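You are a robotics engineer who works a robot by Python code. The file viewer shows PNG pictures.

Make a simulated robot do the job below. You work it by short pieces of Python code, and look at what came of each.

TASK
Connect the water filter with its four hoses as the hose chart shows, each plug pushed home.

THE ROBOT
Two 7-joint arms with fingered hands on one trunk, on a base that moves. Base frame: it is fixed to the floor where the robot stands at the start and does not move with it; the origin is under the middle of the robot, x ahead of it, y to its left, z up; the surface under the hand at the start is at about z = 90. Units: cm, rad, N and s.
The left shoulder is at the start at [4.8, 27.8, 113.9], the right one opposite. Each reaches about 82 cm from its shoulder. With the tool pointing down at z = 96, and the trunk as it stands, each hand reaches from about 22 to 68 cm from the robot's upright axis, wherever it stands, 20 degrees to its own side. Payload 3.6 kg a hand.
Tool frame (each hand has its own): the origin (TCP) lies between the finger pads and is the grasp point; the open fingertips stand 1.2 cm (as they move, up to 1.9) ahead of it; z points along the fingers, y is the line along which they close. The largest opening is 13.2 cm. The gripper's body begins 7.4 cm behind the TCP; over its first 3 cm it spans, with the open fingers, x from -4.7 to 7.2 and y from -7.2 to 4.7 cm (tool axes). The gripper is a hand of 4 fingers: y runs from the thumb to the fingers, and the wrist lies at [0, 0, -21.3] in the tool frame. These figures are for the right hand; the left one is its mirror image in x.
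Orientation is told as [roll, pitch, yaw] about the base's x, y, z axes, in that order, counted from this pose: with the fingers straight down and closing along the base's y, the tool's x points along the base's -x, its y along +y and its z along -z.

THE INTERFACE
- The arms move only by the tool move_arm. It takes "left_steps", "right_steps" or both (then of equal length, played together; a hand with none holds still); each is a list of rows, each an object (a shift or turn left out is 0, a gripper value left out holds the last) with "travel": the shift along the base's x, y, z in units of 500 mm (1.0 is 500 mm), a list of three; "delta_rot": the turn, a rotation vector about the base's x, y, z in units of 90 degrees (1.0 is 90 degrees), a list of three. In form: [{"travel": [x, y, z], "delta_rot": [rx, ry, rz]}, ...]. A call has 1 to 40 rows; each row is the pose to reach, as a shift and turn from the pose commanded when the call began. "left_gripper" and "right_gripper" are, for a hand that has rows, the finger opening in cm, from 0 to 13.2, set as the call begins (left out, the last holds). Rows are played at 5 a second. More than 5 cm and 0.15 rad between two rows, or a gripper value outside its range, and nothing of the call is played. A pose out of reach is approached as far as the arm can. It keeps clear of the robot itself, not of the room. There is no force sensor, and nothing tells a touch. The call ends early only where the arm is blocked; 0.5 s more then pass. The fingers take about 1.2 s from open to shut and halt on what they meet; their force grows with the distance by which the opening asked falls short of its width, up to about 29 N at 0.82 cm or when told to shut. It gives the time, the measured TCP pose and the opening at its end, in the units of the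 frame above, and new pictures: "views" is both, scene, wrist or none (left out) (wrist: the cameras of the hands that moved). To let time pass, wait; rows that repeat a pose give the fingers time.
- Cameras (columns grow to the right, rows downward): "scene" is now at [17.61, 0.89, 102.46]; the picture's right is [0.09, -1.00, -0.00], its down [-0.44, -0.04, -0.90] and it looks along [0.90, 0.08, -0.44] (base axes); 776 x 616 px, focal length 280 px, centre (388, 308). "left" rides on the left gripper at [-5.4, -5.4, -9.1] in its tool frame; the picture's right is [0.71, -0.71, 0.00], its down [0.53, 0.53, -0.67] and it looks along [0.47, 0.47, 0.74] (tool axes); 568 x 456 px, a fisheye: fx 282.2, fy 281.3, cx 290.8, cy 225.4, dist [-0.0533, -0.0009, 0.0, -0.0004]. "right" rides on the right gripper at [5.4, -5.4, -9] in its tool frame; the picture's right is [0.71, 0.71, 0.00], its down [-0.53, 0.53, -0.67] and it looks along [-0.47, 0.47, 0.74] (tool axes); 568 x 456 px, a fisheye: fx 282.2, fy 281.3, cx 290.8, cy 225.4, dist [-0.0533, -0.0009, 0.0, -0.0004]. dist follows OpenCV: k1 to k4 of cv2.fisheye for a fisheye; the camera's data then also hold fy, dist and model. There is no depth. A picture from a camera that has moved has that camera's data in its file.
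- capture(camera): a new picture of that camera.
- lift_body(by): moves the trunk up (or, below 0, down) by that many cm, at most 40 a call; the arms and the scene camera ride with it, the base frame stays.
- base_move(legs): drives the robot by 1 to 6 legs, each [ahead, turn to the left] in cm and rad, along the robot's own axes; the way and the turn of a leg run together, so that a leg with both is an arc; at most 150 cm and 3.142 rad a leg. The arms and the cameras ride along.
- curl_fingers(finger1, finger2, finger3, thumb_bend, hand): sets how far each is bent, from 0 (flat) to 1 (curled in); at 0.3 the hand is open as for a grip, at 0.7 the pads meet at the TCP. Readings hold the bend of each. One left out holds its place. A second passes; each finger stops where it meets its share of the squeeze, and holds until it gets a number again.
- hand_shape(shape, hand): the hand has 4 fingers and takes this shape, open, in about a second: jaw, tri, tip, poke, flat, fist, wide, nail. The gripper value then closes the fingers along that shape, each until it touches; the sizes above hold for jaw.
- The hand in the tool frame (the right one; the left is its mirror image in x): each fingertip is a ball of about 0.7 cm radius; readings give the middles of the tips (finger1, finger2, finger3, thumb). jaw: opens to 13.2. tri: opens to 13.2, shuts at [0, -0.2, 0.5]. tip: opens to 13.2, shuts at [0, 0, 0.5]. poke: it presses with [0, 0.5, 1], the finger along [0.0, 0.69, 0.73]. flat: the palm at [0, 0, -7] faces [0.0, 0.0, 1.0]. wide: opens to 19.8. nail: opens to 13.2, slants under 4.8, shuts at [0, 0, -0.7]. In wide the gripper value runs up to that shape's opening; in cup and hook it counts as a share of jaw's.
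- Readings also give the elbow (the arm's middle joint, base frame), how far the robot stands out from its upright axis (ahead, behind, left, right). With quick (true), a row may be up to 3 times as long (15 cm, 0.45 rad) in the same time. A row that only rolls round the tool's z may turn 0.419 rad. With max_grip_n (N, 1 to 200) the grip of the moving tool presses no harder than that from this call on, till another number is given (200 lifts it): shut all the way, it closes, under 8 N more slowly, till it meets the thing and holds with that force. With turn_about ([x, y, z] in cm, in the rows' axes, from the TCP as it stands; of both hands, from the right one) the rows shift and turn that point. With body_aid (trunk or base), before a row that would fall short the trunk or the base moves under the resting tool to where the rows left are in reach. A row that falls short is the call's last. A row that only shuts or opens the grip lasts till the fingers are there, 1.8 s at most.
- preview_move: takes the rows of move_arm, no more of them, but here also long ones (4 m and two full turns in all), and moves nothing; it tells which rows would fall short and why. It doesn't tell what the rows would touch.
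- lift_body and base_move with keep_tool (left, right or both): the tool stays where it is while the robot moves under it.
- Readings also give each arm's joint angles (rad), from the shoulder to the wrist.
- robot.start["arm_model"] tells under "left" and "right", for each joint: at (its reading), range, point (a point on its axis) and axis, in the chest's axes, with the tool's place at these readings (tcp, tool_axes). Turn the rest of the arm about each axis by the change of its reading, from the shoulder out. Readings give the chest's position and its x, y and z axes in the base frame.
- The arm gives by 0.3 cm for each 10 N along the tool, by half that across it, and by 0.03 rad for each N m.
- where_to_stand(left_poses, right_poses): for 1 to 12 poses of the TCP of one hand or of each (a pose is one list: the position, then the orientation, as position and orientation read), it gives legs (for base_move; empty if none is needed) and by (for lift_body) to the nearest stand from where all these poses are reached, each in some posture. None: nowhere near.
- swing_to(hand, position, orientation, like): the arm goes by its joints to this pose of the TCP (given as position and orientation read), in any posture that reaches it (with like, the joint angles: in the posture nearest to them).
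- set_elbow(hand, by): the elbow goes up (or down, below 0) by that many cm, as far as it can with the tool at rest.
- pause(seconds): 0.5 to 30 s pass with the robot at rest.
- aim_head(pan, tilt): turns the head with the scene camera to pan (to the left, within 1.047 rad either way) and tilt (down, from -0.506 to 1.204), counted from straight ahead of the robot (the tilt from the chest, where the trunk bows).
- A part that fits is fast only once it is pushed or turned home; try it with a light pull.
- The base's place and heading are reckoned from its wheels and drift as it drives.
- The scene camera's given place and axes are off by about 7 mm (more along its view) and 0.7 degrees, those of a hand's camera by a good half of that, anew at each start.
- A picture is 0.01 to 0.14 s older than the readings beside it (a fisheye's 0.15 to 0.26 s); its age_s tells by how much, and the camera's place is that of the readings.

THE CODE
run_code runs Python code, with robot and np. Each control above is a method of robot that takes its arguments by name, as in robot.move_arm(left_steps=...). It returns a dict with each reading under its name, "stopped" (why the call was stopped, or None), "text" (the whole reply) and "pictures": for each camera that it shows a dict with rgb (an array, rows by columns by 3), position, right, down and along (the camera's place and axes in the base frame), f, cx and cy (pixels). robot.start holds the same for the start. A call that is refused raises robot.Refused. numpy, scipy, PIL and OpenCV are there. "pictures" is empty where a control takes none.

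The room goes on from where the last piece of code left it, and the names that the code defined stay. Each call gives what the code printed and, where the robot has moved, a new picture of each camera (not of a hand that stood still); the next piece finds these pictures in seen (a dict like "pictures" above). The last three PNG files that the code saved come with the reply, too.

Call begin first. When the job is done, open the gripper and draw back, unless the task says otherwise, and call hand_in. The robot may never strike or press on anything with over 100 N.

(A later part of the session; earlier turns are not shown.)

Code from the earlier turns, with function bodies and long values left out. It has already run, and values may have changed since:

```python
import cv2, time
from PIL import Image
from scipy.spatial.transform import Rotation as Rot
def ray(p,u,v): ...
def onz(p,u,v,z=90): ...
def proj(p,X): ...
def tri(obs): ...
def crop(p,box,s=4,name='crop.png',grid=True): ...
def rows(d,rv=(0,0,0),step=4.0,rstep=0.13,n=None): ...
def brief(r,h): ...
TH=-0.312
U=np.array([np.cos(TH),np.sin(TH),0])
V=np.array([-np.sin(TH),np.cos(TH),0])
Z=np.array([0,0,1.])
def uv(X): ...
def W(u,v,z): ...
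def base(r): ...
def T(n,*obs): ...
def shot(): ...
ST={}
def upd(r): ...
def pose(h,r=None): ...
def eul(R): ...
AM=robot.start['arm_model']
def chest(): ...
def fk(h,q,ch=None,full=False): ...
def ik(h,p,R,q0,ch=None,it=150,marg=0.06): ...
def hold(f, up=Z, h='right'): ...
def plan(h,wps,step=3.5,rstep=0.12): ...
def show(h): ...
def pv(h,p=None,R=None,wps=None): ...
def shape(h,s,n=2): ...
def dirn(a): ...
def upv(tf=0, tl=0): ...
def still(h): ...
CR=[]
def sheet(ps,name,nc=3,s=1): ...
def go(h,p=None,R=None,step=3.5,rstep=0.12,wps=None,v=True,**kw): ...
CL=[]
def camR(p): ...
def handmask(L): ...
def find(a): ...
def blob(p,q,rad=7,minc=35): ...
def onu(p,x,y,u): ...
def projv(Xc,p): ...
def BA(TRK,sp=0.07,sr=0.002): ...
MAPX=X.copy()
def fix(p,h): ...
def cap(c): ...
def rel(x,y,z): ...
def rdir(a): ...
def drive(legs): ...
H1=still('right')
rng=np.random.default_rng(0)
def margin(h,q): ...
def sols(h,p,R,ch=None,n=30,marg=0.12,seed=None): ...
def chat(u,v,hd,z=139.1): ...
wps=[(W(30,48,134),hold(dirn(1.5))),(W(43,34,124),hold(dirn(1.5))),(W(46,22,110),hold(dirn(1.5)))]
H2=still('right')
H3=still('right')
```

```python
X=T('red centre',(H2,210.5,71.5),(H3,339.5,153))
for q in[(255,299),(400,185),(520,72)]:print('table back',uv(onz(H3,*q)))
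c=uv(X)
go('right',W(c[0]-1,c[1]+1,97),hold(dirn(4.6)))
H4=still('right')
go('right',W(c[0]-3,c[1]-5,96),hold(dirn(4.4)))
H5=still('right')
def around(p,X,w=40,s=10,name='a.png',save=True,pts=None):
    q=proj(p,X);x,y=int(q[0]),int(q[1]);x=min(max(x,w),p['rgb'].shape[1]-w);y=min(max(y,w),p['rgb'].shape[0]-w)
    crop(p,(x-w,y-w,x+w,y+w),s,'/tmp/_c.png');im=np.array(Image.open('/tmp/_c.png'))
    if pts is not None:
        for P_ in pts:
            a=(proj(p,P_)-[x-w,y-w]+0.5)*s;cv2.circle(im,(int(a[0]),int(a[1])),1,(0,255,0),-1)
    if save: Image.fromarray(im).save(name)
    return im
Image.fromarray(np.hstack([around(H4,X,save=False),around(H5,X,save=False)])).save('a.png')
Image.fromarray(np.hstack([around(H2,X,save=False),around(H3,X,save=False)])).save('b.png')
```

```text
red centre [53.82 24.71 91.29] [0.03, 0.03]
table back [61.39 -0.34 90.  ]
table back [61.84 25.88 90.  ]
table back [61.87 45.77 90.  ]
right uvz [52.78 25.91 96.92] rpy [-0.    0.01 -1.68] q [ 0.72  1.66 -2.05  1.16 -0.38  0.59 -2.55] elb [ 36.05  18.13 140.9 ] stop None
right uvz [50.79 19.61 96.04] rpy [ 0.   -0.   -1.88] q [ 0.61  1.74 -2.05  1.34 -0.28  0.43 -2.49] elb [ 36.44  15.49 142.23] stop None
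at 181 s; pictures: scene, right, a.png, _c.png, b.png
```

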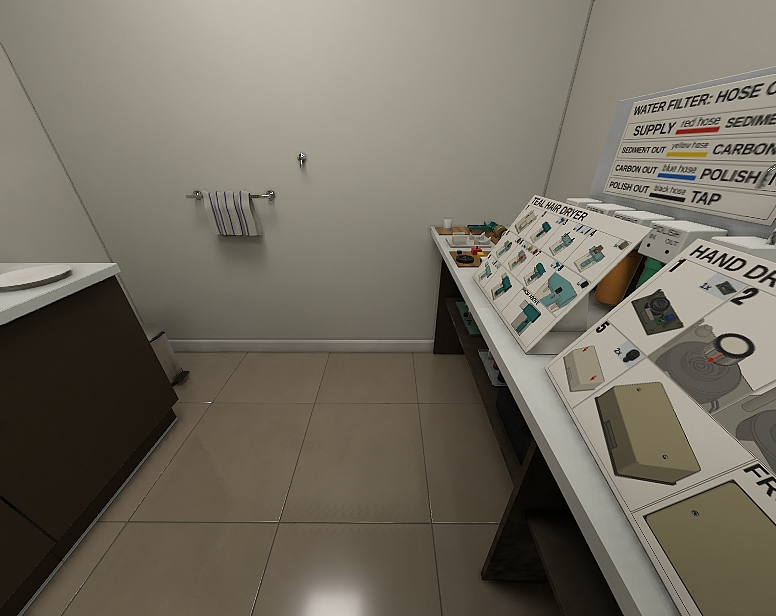

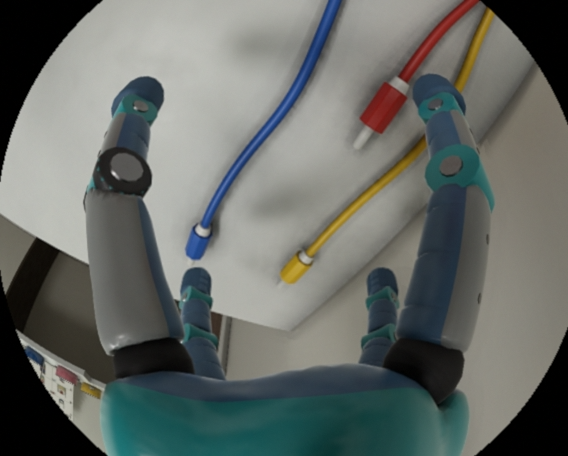

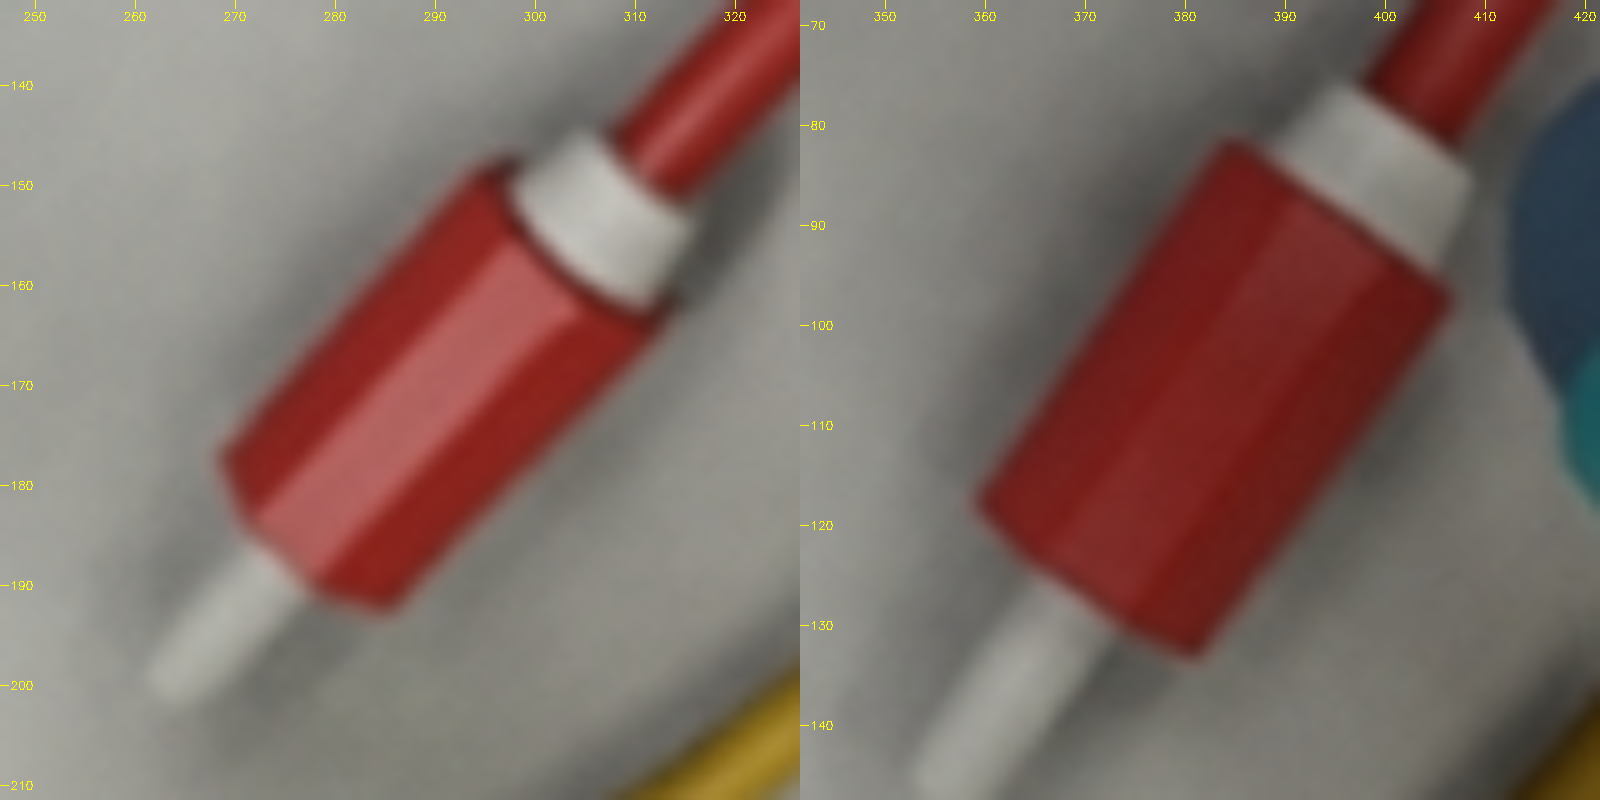

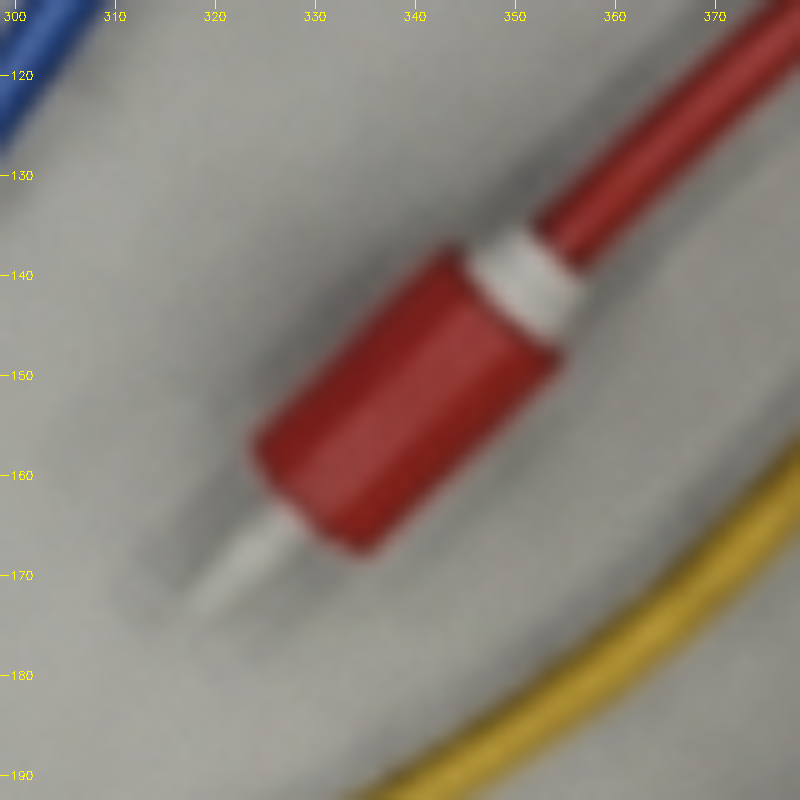

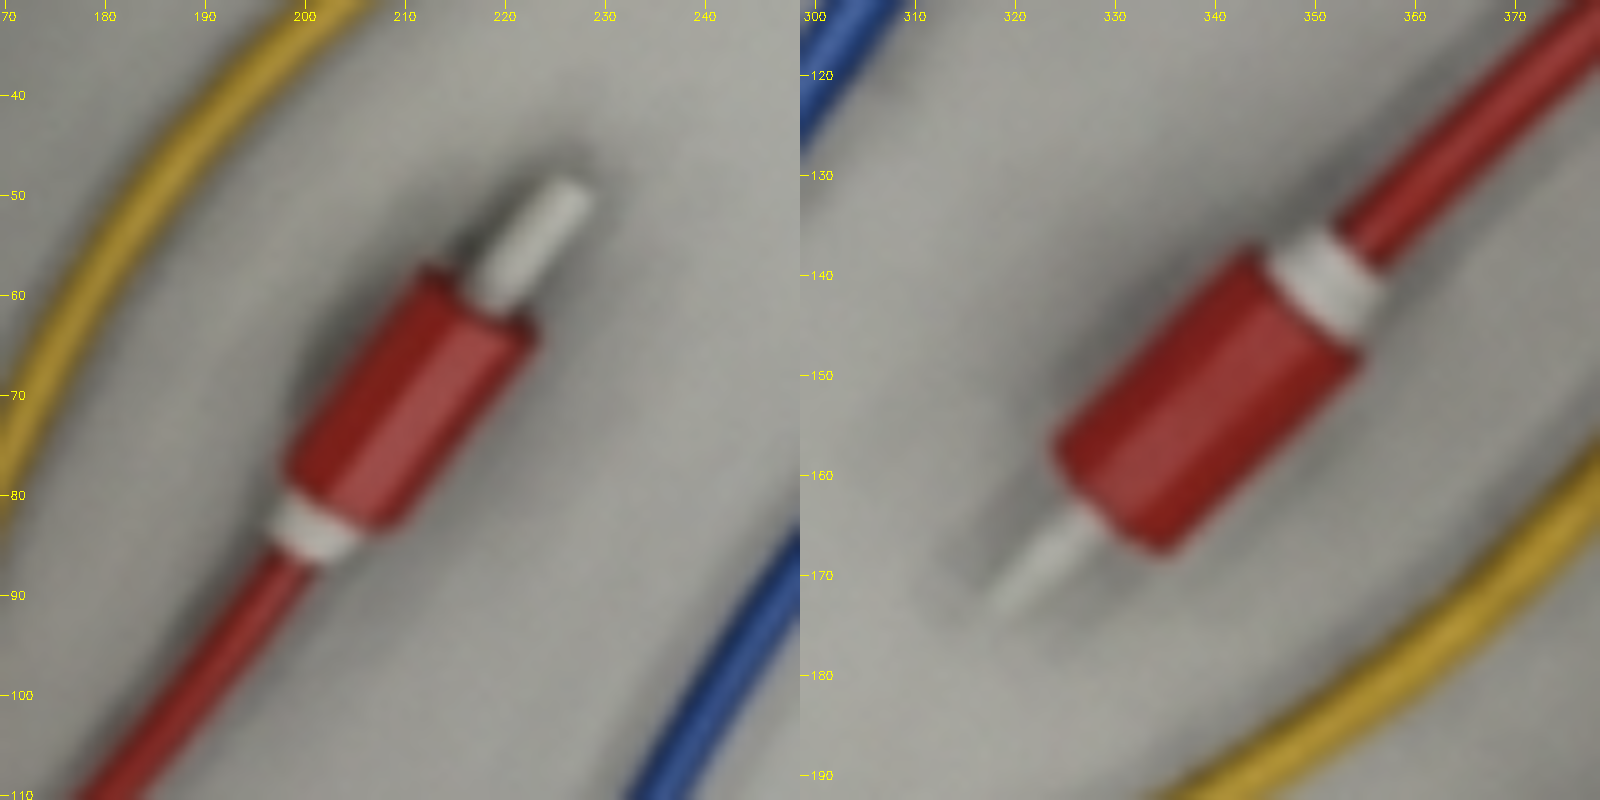

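```python
tip=T('tip',(H4,263.7,199.5),(H5,356,146),(H2,226.5,49.5))
fr=T('front',(H4,276.9,185.2),(H5,370,125.7),(H2,217.8,60.4))
re=T('rear',(H4,305,154.8),(H5,395.8,89.2),(H2,203.2,80.7))
co=T('collar',(H4,310.7,149),(H5,402.2,80.3),(H2,199,85))
print(np.linalg.norm(tip-fr),np.linalg.norm(fr-re),np.linalg.norm(re-co))
def width(p,a,b,X):
    o,d1=ray(p,*a);o,d2=ray(p,*b);return np.arccos(d1@d2)*np.linalg.norm(X-o)
print('body',width(H5,(359,118),(381,133.5),fr),width(H4,(268.3,177.5),(285.5,193),fr),width(H2,(212,56.8),(223.7,64),fr))
print('facet',width(H4,(271.8,183.8),(278,190),fr))
print('stem',width(H5,(364.6,125.5),(373.3,131.3),fr),width(H4,(271,186),(277,191.7),fr))
print('collar',width(H5,(395.5,75.5),(409,85),co),'hose',width(H5,(398,76),(407,82),co))
p=fix(CR[0],'right');crop(CR[0],(190,135,260,190),12,'a.png')
```

```text
tip [53.99 22.01 90.96] [0.02, 0.03, 0.01]
front [53.98 23.44 90.96] [0.04, 0.05, 0.01]
rear [53.97 26.09 90.92] [0.06, 0.05, 0.04]
collar [53.98 26.69 91.02] [0.02, 0.05, 0.05]
1.434172963619003 2.6494993376960467 0.6005290850002463
body 1.4469921671915884 1.451666717821821 1.4574109067182177
facet 0.5500195705911739
stem 0.5628455998611165 0.5190309827833329
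collar 0.8478883032367294 hose 0.555334115582435
at 181 s; pictures: a.png
```

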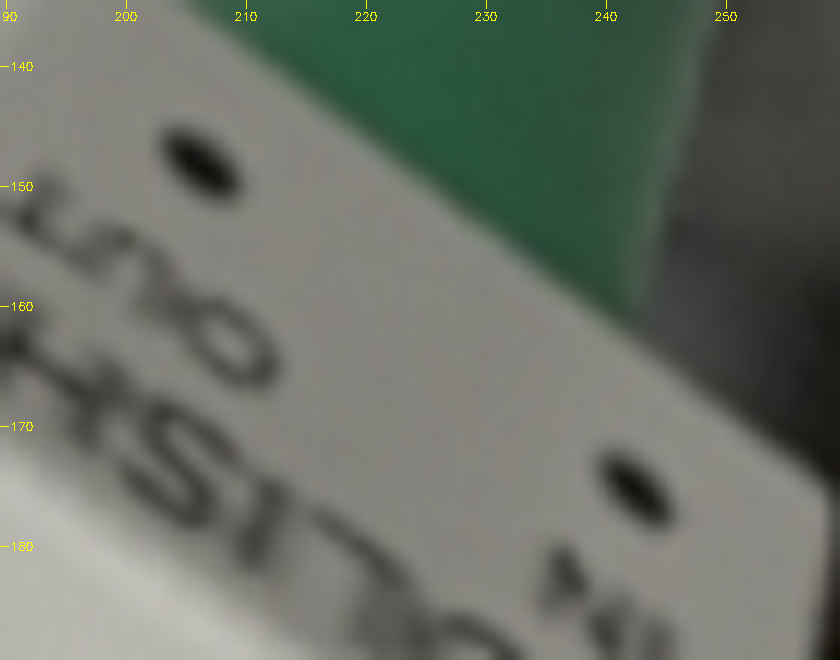

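```python
def crop(p,box,s=4,name='crop.png',grid=True):
    im=p['rgb'] if isinstance(p,dict) else p
    x0,y0,x1,y1=box
    c=cv2.resize(np.ascontiguousarray(im[y0:y1,x0:x1]),None,fx=s,fy=s,interpolation=cv2.INTER_CUBIC)
    if grid:
        st=10 if s>=5 else 20
        for x in range((x0+st-1)//st*st,x1,st):
            X=int((x-x0+.5)*s);cv2.line(c,(X,0),(X,8),(255,255,0),1);cv2.putText(c,str(x),(X-12,20),0,0.38,(255,255,0),1)
        for y in range((y0+st-1)//st*st,y1,st):
            Y=int((y-y0+.5)*s);cv2.line(c,(0,Y),(8,Y),(255,255,0),1);cv2.putText(c,str(y),(10,Y+4),0,0.38,(255,255,0),1)
    if name: Image.fromarray(c).save(name)
    return c
def around(p,X,w=40,s=10,pts=None):
    q=proj(p,X) if len(X)==3 else X;x,y=int(q[0]),int(q[1]);x=min(max(x,w),p['rgb'].shape[1]-w);y=min(max(y,w),p['rgb'].shape[0]-w)
    im=crop(p,(x-w,y-w,x+w,y+w),s,None)
    if pts is not None:
        for P_ in pts:
            a=(proj(p,P_)-[x-w,y-w]+0.5)*s;cv2.circle(im,(int(a[0]),int(a[1])),1,(0,255,0),-1)
    return im
def save(ims,name='a.png'): Image.fromarray(np.hstack(ims)).save(name)
def curl(h,n=3,**k):
    for i in range(n): upd(robot.curl_fingers(hand=h,**k))
    print(h,'bend',ST[h+'_bend'],'tips',ST[h+'_fingertips'],'open',ST[h+'_opening'])
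# side view of the left hand from the head camera
go('left',rel(40,5,130),hold(rdir(-np.pi/2+0.2),h='left'))
upd(robot.aim_head(pan=0.2,tilt=-0.15))
curl('left',finger3=1.0,finger1=0.0,finger2=0.64,thumb_bend=0.64)
SA=cap('scene');t,R=pose('left')
pts=[t+R@np.array([x,0,z]) for x in range(-10,11,2) for z in range(-22,3,2)]
save([around(SA,t+R@[0,0,-7],150,4,pts)])
```

```text
left uvz [-26.89  50.26 130.11] rpy [0.   0.   3.33] q [ 2.16  0.65 -1.79  1.71 -0.93  1.22  1.46] elb [-52.6   39.92 159.93] stop None
left bend [0.0, 0.64, 1.0, 0.65] tips [[-9.74, 0.05, -1.06], [-0.02, 1.73, 0.56], [-1.7, -0.01, -3.91], [0.02, -1.5, 0.46]] open 8.57
at 189 s; pictures: scene, left, a.png
```

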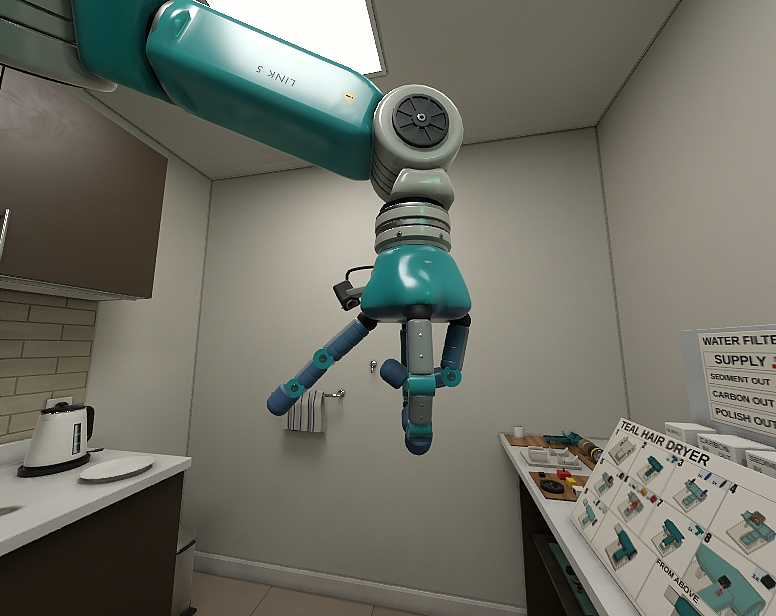

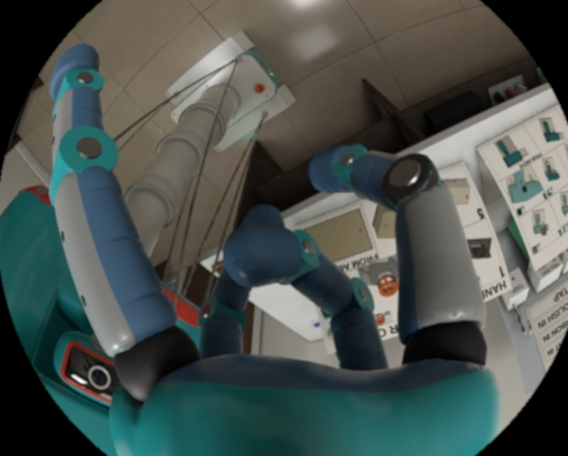

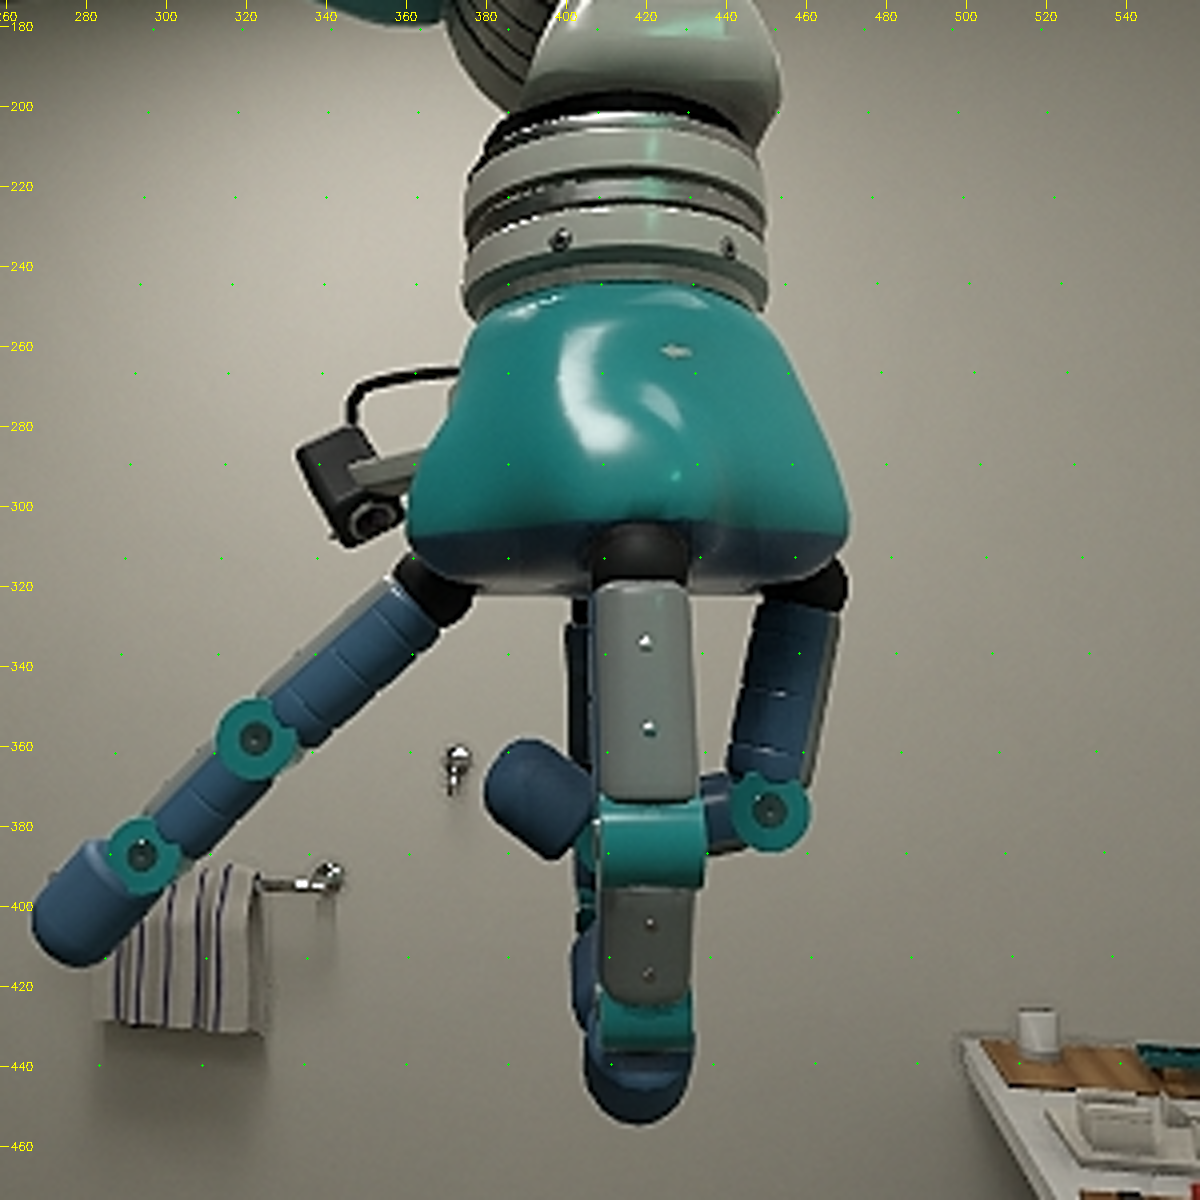

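```python
curl('left',finger3=0.3,finger2=0.55,thumb_bend=0.55)
curl('left',n=4,finger1=1.0)
curl('left',n=4,finger3=1.0)
curl('left',n=2,finger2=0.645,thumb_bend=0.645)
SA=cap('scene');t,R=pose('left')
tt=np.radians(32)
pts=[t+R@(np.array([0,0,0.5])+s*np.array([np.cos(tt),0,np.sin(tt)])) for s in np.arange(-6,3.4,0.25)]
save([around(SA,t+R@[0,0,-4],100,5,pts)])
LC=cap('left');save([around(LC,t,120,4,pts)],'b.png')
CRf=[fix(p,'right') for p in CR];CLf=[fix(p,'left') for p in CL]
sheet([CR[6],CR[9],CL[7],CL[9],CL[0],CR[5]],'c.png',3,1)
```

```text
left bend [0.0, 0.55, 0.3, 0.55] tips [[-9.74, 0.05, -1.06], [-0.01, 3.16, 0.44], [7.31, 0.04, 0.46], [0.0, -3.25, 0.65]] open 8.95
left bend [1.0, 0.55, 0.3, 0.55] tips [[1.74, 0.08, -3.88], [-0.01, 3.16, 0.44], [7.31, 0.04, 0.46], [0.01, -3.21, 0.63]] open 4.2
left bend [1.0, 0.55, 0.89, 0.56] tips [[1.83, -0.05, -4.25], [-0.01, 3.16, 0.44], [-1.02, 0.0, -2.3], [0.0, -2.83, 0.23]] open 4.1
left bend [1.0, 0.64, 0.89, 0.65] tips [[1.83, -0.05, -4.25], [-0.02, 1.71, 0.49], [-1.02, 0.0, -2.3], [-0.03, -1.51, 0.38]] open 3.72
at 204 s; pictures: scene, left, a.png, b.png, c.png
```

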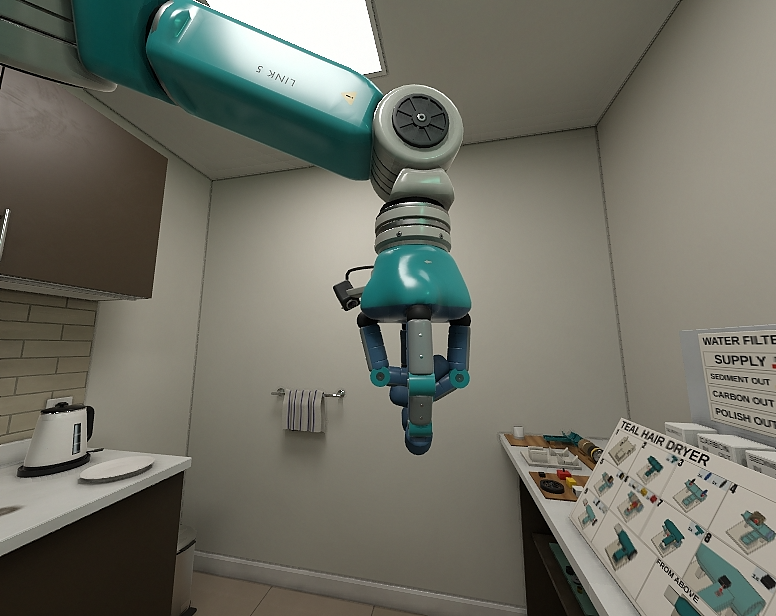

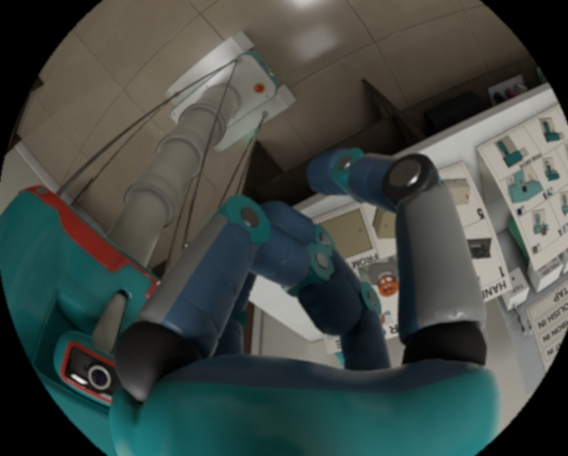

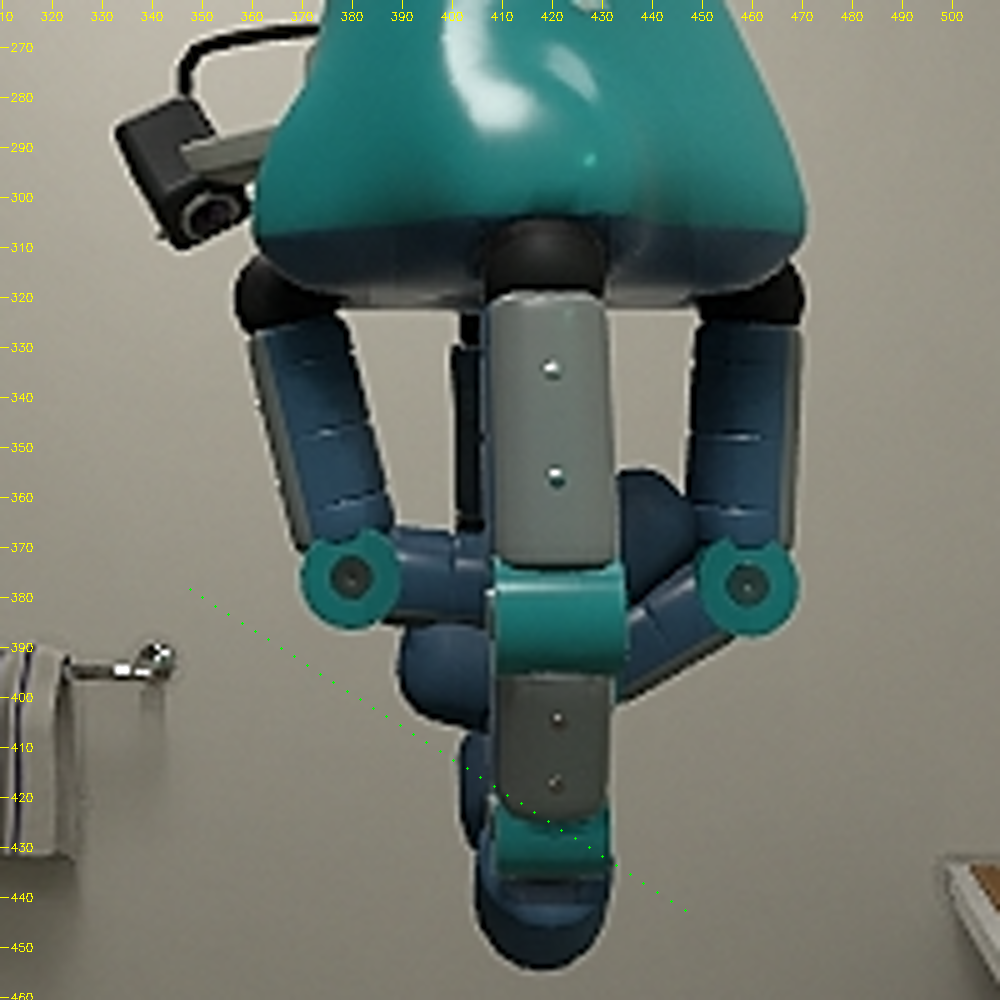

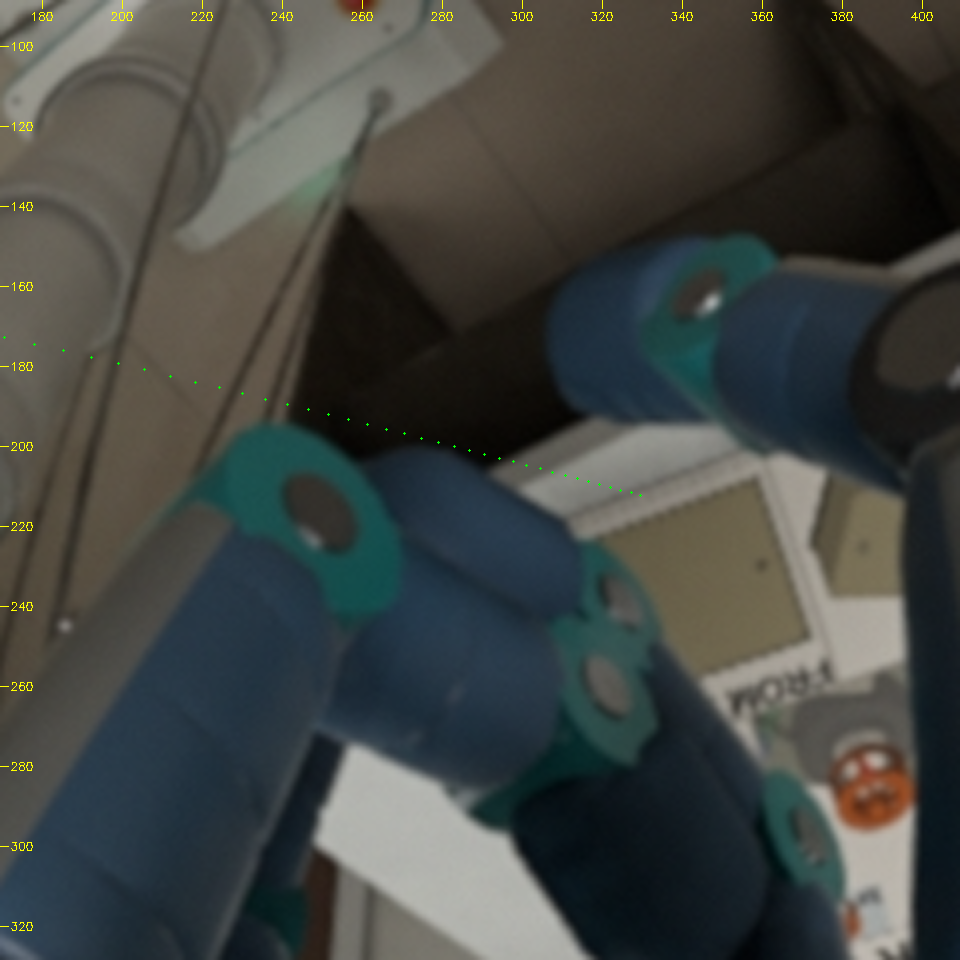

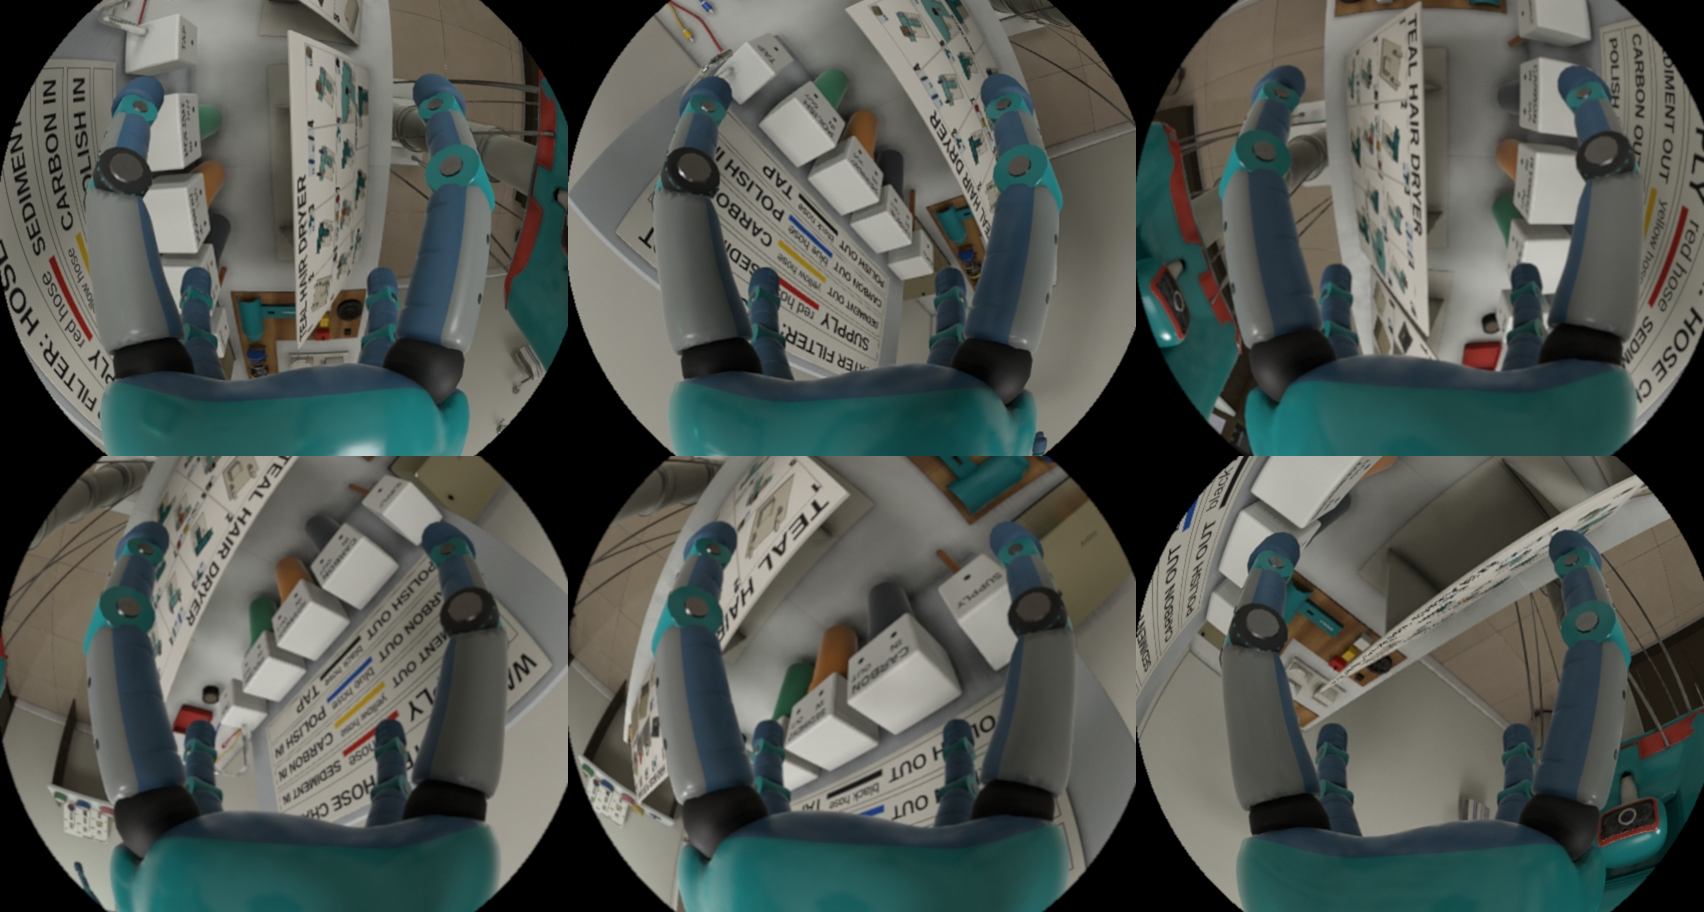

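```python
a=T('b2 TR',(CRf[6],288,30),(CRf[9],277,10),(CLf[7],294,337))
b=T('b2 TL',(CRf[6],300,346),(CLf[7],285,2),(CLf[0],282,29))
T('foot R',(CRf[6],267,65),(CRf[0],237,30),(CLf[7],310,261))
T('foot L',(CRf[6],270,262),(CRf[0],404,189),(CLf[0],305,57),(CRf[1],381,155))
T('b2 BR',(CRf[6],369,67),(CLf[7],236,255))
T('b2 BL',(CRf[6],365,255),(CLf[7],212,60))
save([around(CRf[6],W(31,75,124),60,5),around(CRf[0],W(31,75,124),60,5),around(CLf[9],W(31,75,124),60,5)])
save([around(CRf[5],(310,85),85,5),around(CRf[4],(370,85),85,5)],'b.png')
Q=np.array([uv(x) for x in MAPX[8:]])
m=(Q[:,0]>37)&(Q[:,0]<45)&(Q[:,2]>117);A=np.c_[np.ones(m.sum()),Q[m,1]-100,Q[m,2]-125];print('chart plane',np.linalg.lstsq(A,Q[m,0],rcond=None)[0],m.sum())
m=(Q[:,0]<24)&(Q[:,2]>93)&(Q[:,1]>77)&(Q[:,1]<120)&(abs(Q[:,0]-(6+(Q[:,2]-90)*0.57))<3);A=np.c_[np.ones(m.sum()),Q[m,1]-100,Q[m,2]-117];print('board plane',np.linalg.lstsq(A,Q[m,0],rcond=None)[0].round(3).tolist(),m.sum())
```

```text
b2 TR [ 22.13  77.99 116.92] [0.09, 0.1, 0.17]
b2 TL [ 20.9  120.11 115.51] [0.2, 0.32, 0.13]
foot R [25.43 78.87 97.58] [0.21, 0.3, 0.1]
foot L [ 25.57 118.75  92.16] [1.15, 0.75, 0.27, 0.7]
b2 BR [ 9.37 78.48 95.46] [1.14, 1.14]
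b2 BL [  6.17 117.99  91.51] [0.73, 0.73]
chart plane [41.29 -0.01  0.  ] 436
board plane [21.621, -0.027, 0.578] 187
at 204 s; pictures: a.png, b.png
```

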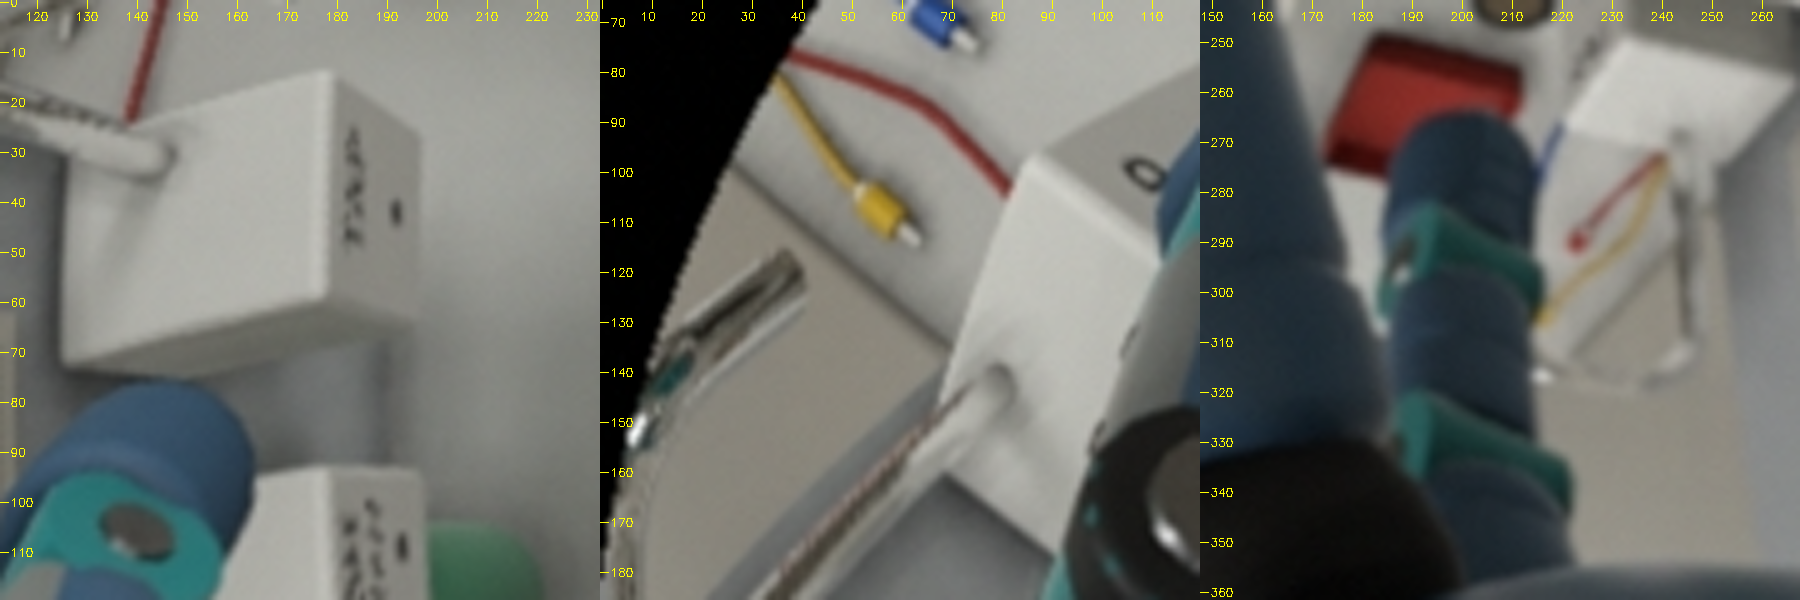

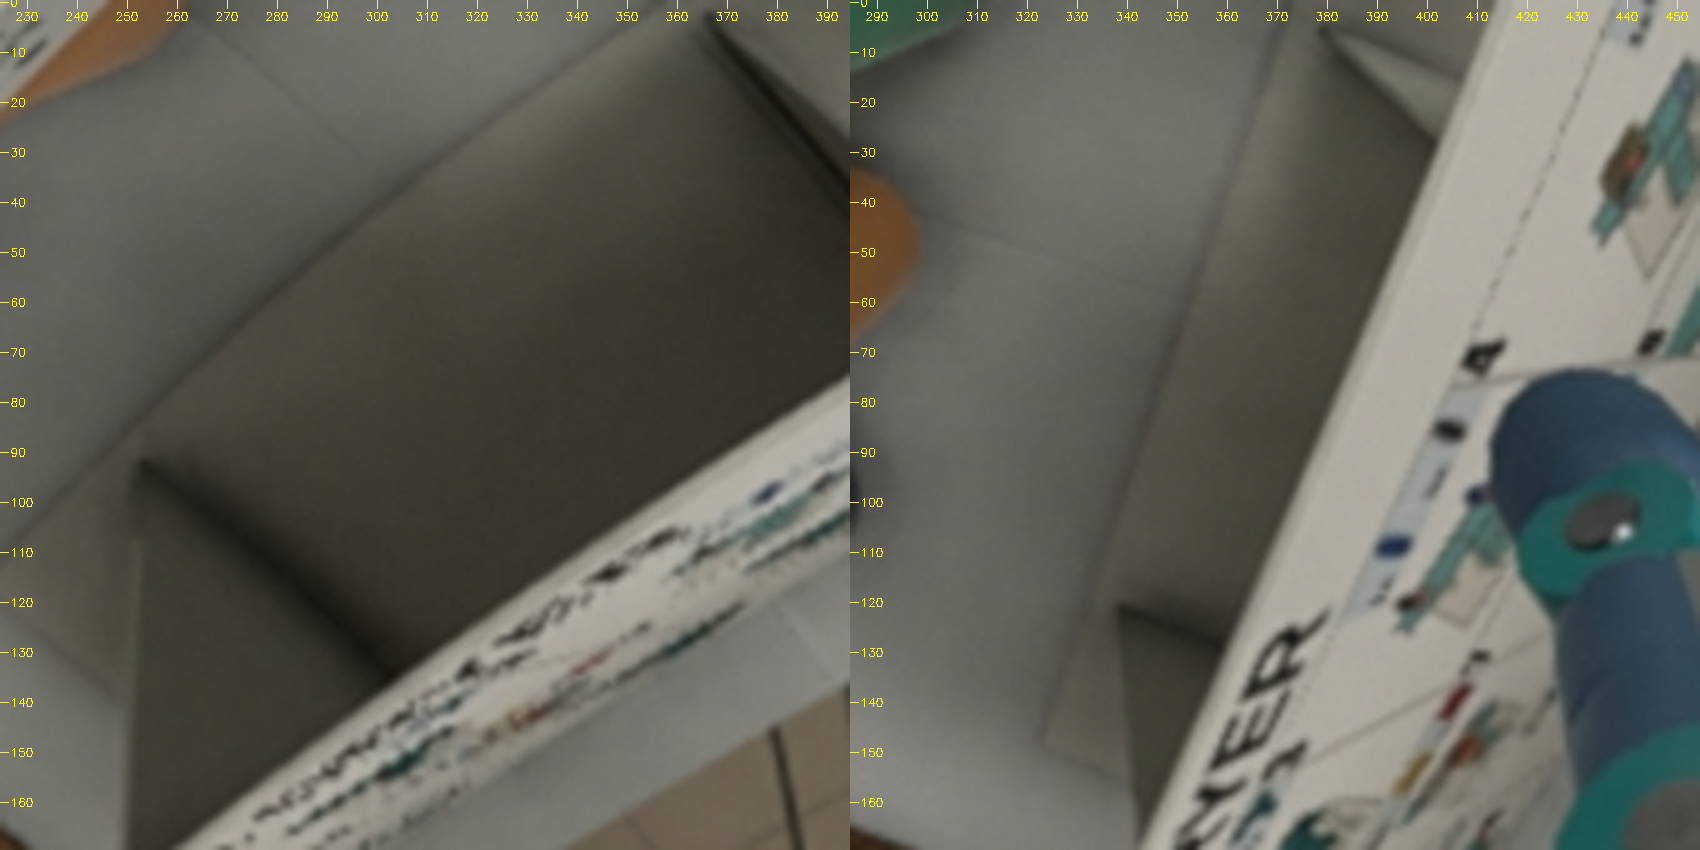

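```python
TILT=np.radians(30);DG=1.8   # pinch centre 1.8 cm behind the barrel's front
def grip_pose(h,front,f,up=Z,t=TILT,d=DG,dz=0.0):
    f=np.array(f,float);f/=np.linalg.norm(f);up=np.array(up,float);up=up-f*(up@f);up/=np.linalg.norm(up)
    u2=np.cos(t)*up-np.sin(t)*f;R=hold(f,u2,h)
    c=np.array(front)-d*f+dz*up
    return c-R@[0,0,0.5],R
def prep(h,b=0.615):
    shape(h,'jaw',2)
    curl(h,3,finger3=1.0,finger2=0.5,thumb_bend=0.5)
    curl(h,3,finger1=0.87)
    curl(h,1,finger2=b,thumb_bend=b)
shape('left','jaw',3)
go('left',rel(38,28,146),hold(rdir(-0.5),h='left'))
go('right',W(50,25,109),hold(dirn(4.6)))
upd(robot.lift_body(by=-7));show('right')
prep('right')
print('yellow',[uv(onz(H4,*q,90.5)) for q in[(330,205),(350,190),(370,172)]],[uv(onz(H5,*q,90.5)) for q in[(380,186),(410,156),(470,66)]])
f=(tip-co);f[2]=0;f/=np.linalg.norm(f)
p,R=grip_pose('right',fr,f,dz=0.1)
print(pv('right',wps=[(p+5*Z,R),(p,R)]));print(ik('right',p,R,ST['right_joint angles']))
```

```text
left uvz [-50.22  48.84 145.65] rpy [-0.   -0.   -2.08] q [ 2.48  1.29 -1.99  1.76 -0.82  1.63  1.85] elb [-68.78  27.03 163.56] stop None
right uvz [ 50.12  24.83 109.12] rpy [ 0.    0.   -1.69] q [ 0.87  2.07 -1.86  1.55 -0.91  0.76 -2.16] elb [ 34.78   9.97 150.44] stop None
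right uvz [ 50.27  24.89 102.26] rpy [ 0.    0.   -1.69] q [ 0.39  2.06 -1.46  1.55 -0.76  0.71 -2.24] elb [ 34.13  11.69 143.87] stop None
right bend [0.3, 0.5, 1.0, 0.51] tips [[7.35, 0.02, 0.5], [0.01, 4.04, 0.52], [1.61, -0.06, -3.8], [0.06, -4.04, 0.64]] open 6.82
right bend [0.85, 0.5, 1.0, 0.51] tips [[-1.14, 0.02, -1.57], [0.01, 4.04, 0.52], [1.67, 0.04, -4.01], [0.06, -4.04, 0.64]] open 3.14
right bend [0.85, 0.6, 1.0, 0.61] tips [[-1.14, 0.02, -1.57], [0.03, 2.21, 0.64], [1.67, 0.04, -4.01], [0.01, -2.05, 0.41]] open 1.7
yellow [array([57.99, 24.13, 90.5 ]), array([58.17, 25.89, 90.5 ]), array([58.17, 27.75, 90.5 ])] [array([57.19, 20.34, 90.5 ]), array([57.53, 23.14, 90.5 ]), array([57.16, 30.39, 90.5 ])]
every row is in reach
right fingertips at the last pose, as now bent (base frame): [[89.5, -20.4, 93.4], [91.5, -21.2, 90.9], [90.6, -17.0, 94.1], [87.4, -19.9, 91.0]]
(array([ 0.47,  1.4 , -1.32,  0.75, -1.31,  1.33, -2.2 ]), np.float64(0.00013590937688959104))
at 222 s; pictures: scene, right, left
```

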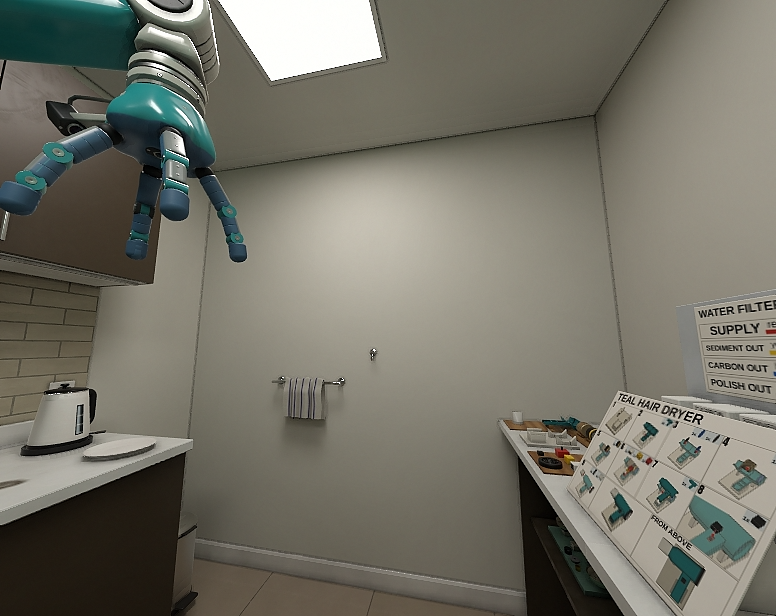

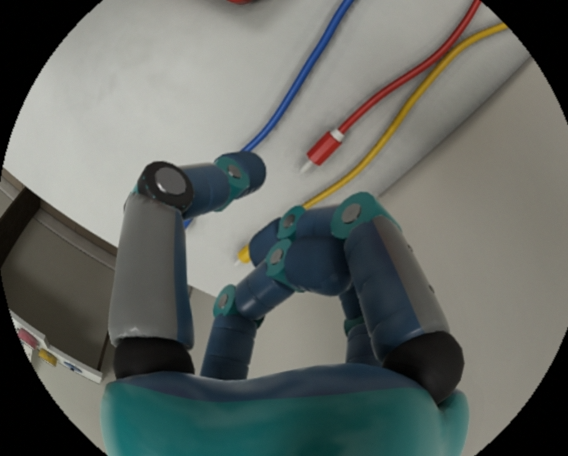

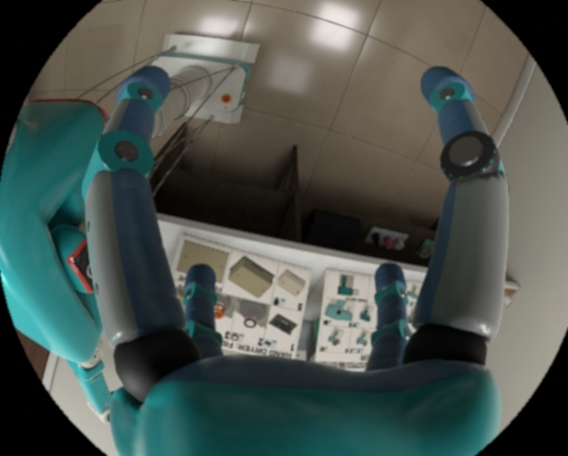

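```python
LB,WB,LS,RS,LCo,RCo=2.6,1.4,1.5,0.275,0.6,0.425
def frame(f,up=Z):
    f=np.array(f,float)/np.linalg.norm(f);l=np.cross(up,f)
    if np.linalg.norm(l)<1e-3:l=np.cross(U,f)
    l/=np.linalg.norm(l);return f,l,np.cross(f,l)
def ring(c,l,u,r,n=24,ph=0): 
    a=np.arange(n)*2*np.pi/n+ph;return c+r*(np.outer(np.cos(a),l)+np.outer(np.sin(a),u))
def parts(front,f,up=Z):
    f,l,u=frame(f,up);rb=WB/2/np.cos(np.pi/8)
    return [np.vstack([ring(front,l,u,rb,8,np.pi/8),ring(front-LB*f,l,u,rb,8,np.pi/8)]),np.vstack([ring(front,l,u,RS),ring(front+LS*f,l,u,RS)]),np.vstack([ring(front-LB*f,l,u,RCo),ring(front-(LB+LCo)*f,l,u,RCo)])]
def projN(p,X):
    Xc=(np.atleast_2d(X)-p['position'])@camR(p)
    if p.get('dist') is not None: return projv(Xc,p)
    return np.c_[p['cx']+p['f']*Xc[:,0]/Xc[:,2],p['cy']+p['f']*Xc[:,1]/Xc[:,2]]
def hull(q): return q[cv2.convexHull(q.astype(np.float32),returnPoints=False).ravel()]
def overlay(p,front,f,up=Z,w=40,s=10,centre=None,extra=None,gain=1.0):
    q=projN(p,front if centre is None else centre)[0];x,y=int(q[0]),int(q[1]);x=min(max(x,w),p['rgb'].shape[1]-w);y=min(max(y,w),p['rgb'].shape[0]-w)
    im=crop(np.clip(p['rgb']*gain,0,255).astype(np.uint8),(x-w,y-w,x+w,y+w),s,None)
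    def dots(H,col):
        for a,b in zip(H,np.roll(H,-1,0)):
            for k in np.arange(0,1,7/max(7,np.linalg.norm(b-a))):
                c=a+(b-a)*k;cv2.circle(im,(int(c[0]),int(c[1])),1,col,-1)
    for P_ in parts(front,f,up): dots((hull(projN(p,P_))-[x-w,y-w]+0.5)*s,(0,255,0))
    for P_ in (extra or []): dots((hull(projN(p,P_))-[x-w,y-w]+0.5)*s,(255,0,255))
    return im
curl('right',2,finger1=0.92)
go('right',wps=[(p+6*Z,R),(p+3*Z,R)],step=2.5)
H6=still('right')
save([overlay(H6,fr,f),overlay(H4,fr,f)])
```

```text
right bend [0.87, 0.61, 1.0, 0.62] tips [[-1.13, 0.0, -2.02], [0.01, 2.26, 0.48], [1.68, -0.06, -4.07], [0.01, -1.99, 0.42]] open 1.84
right uvz [54.01 25.37 94.38] rpy [-0.01 -0.52 -1.56] q [ 0.5   1.5  -1.34  0.85 -1.29  1.35 -2.18] elb [ 35.9   19.7  128.71] stop None
at 226 s; pictures: scene, right, a.png
```

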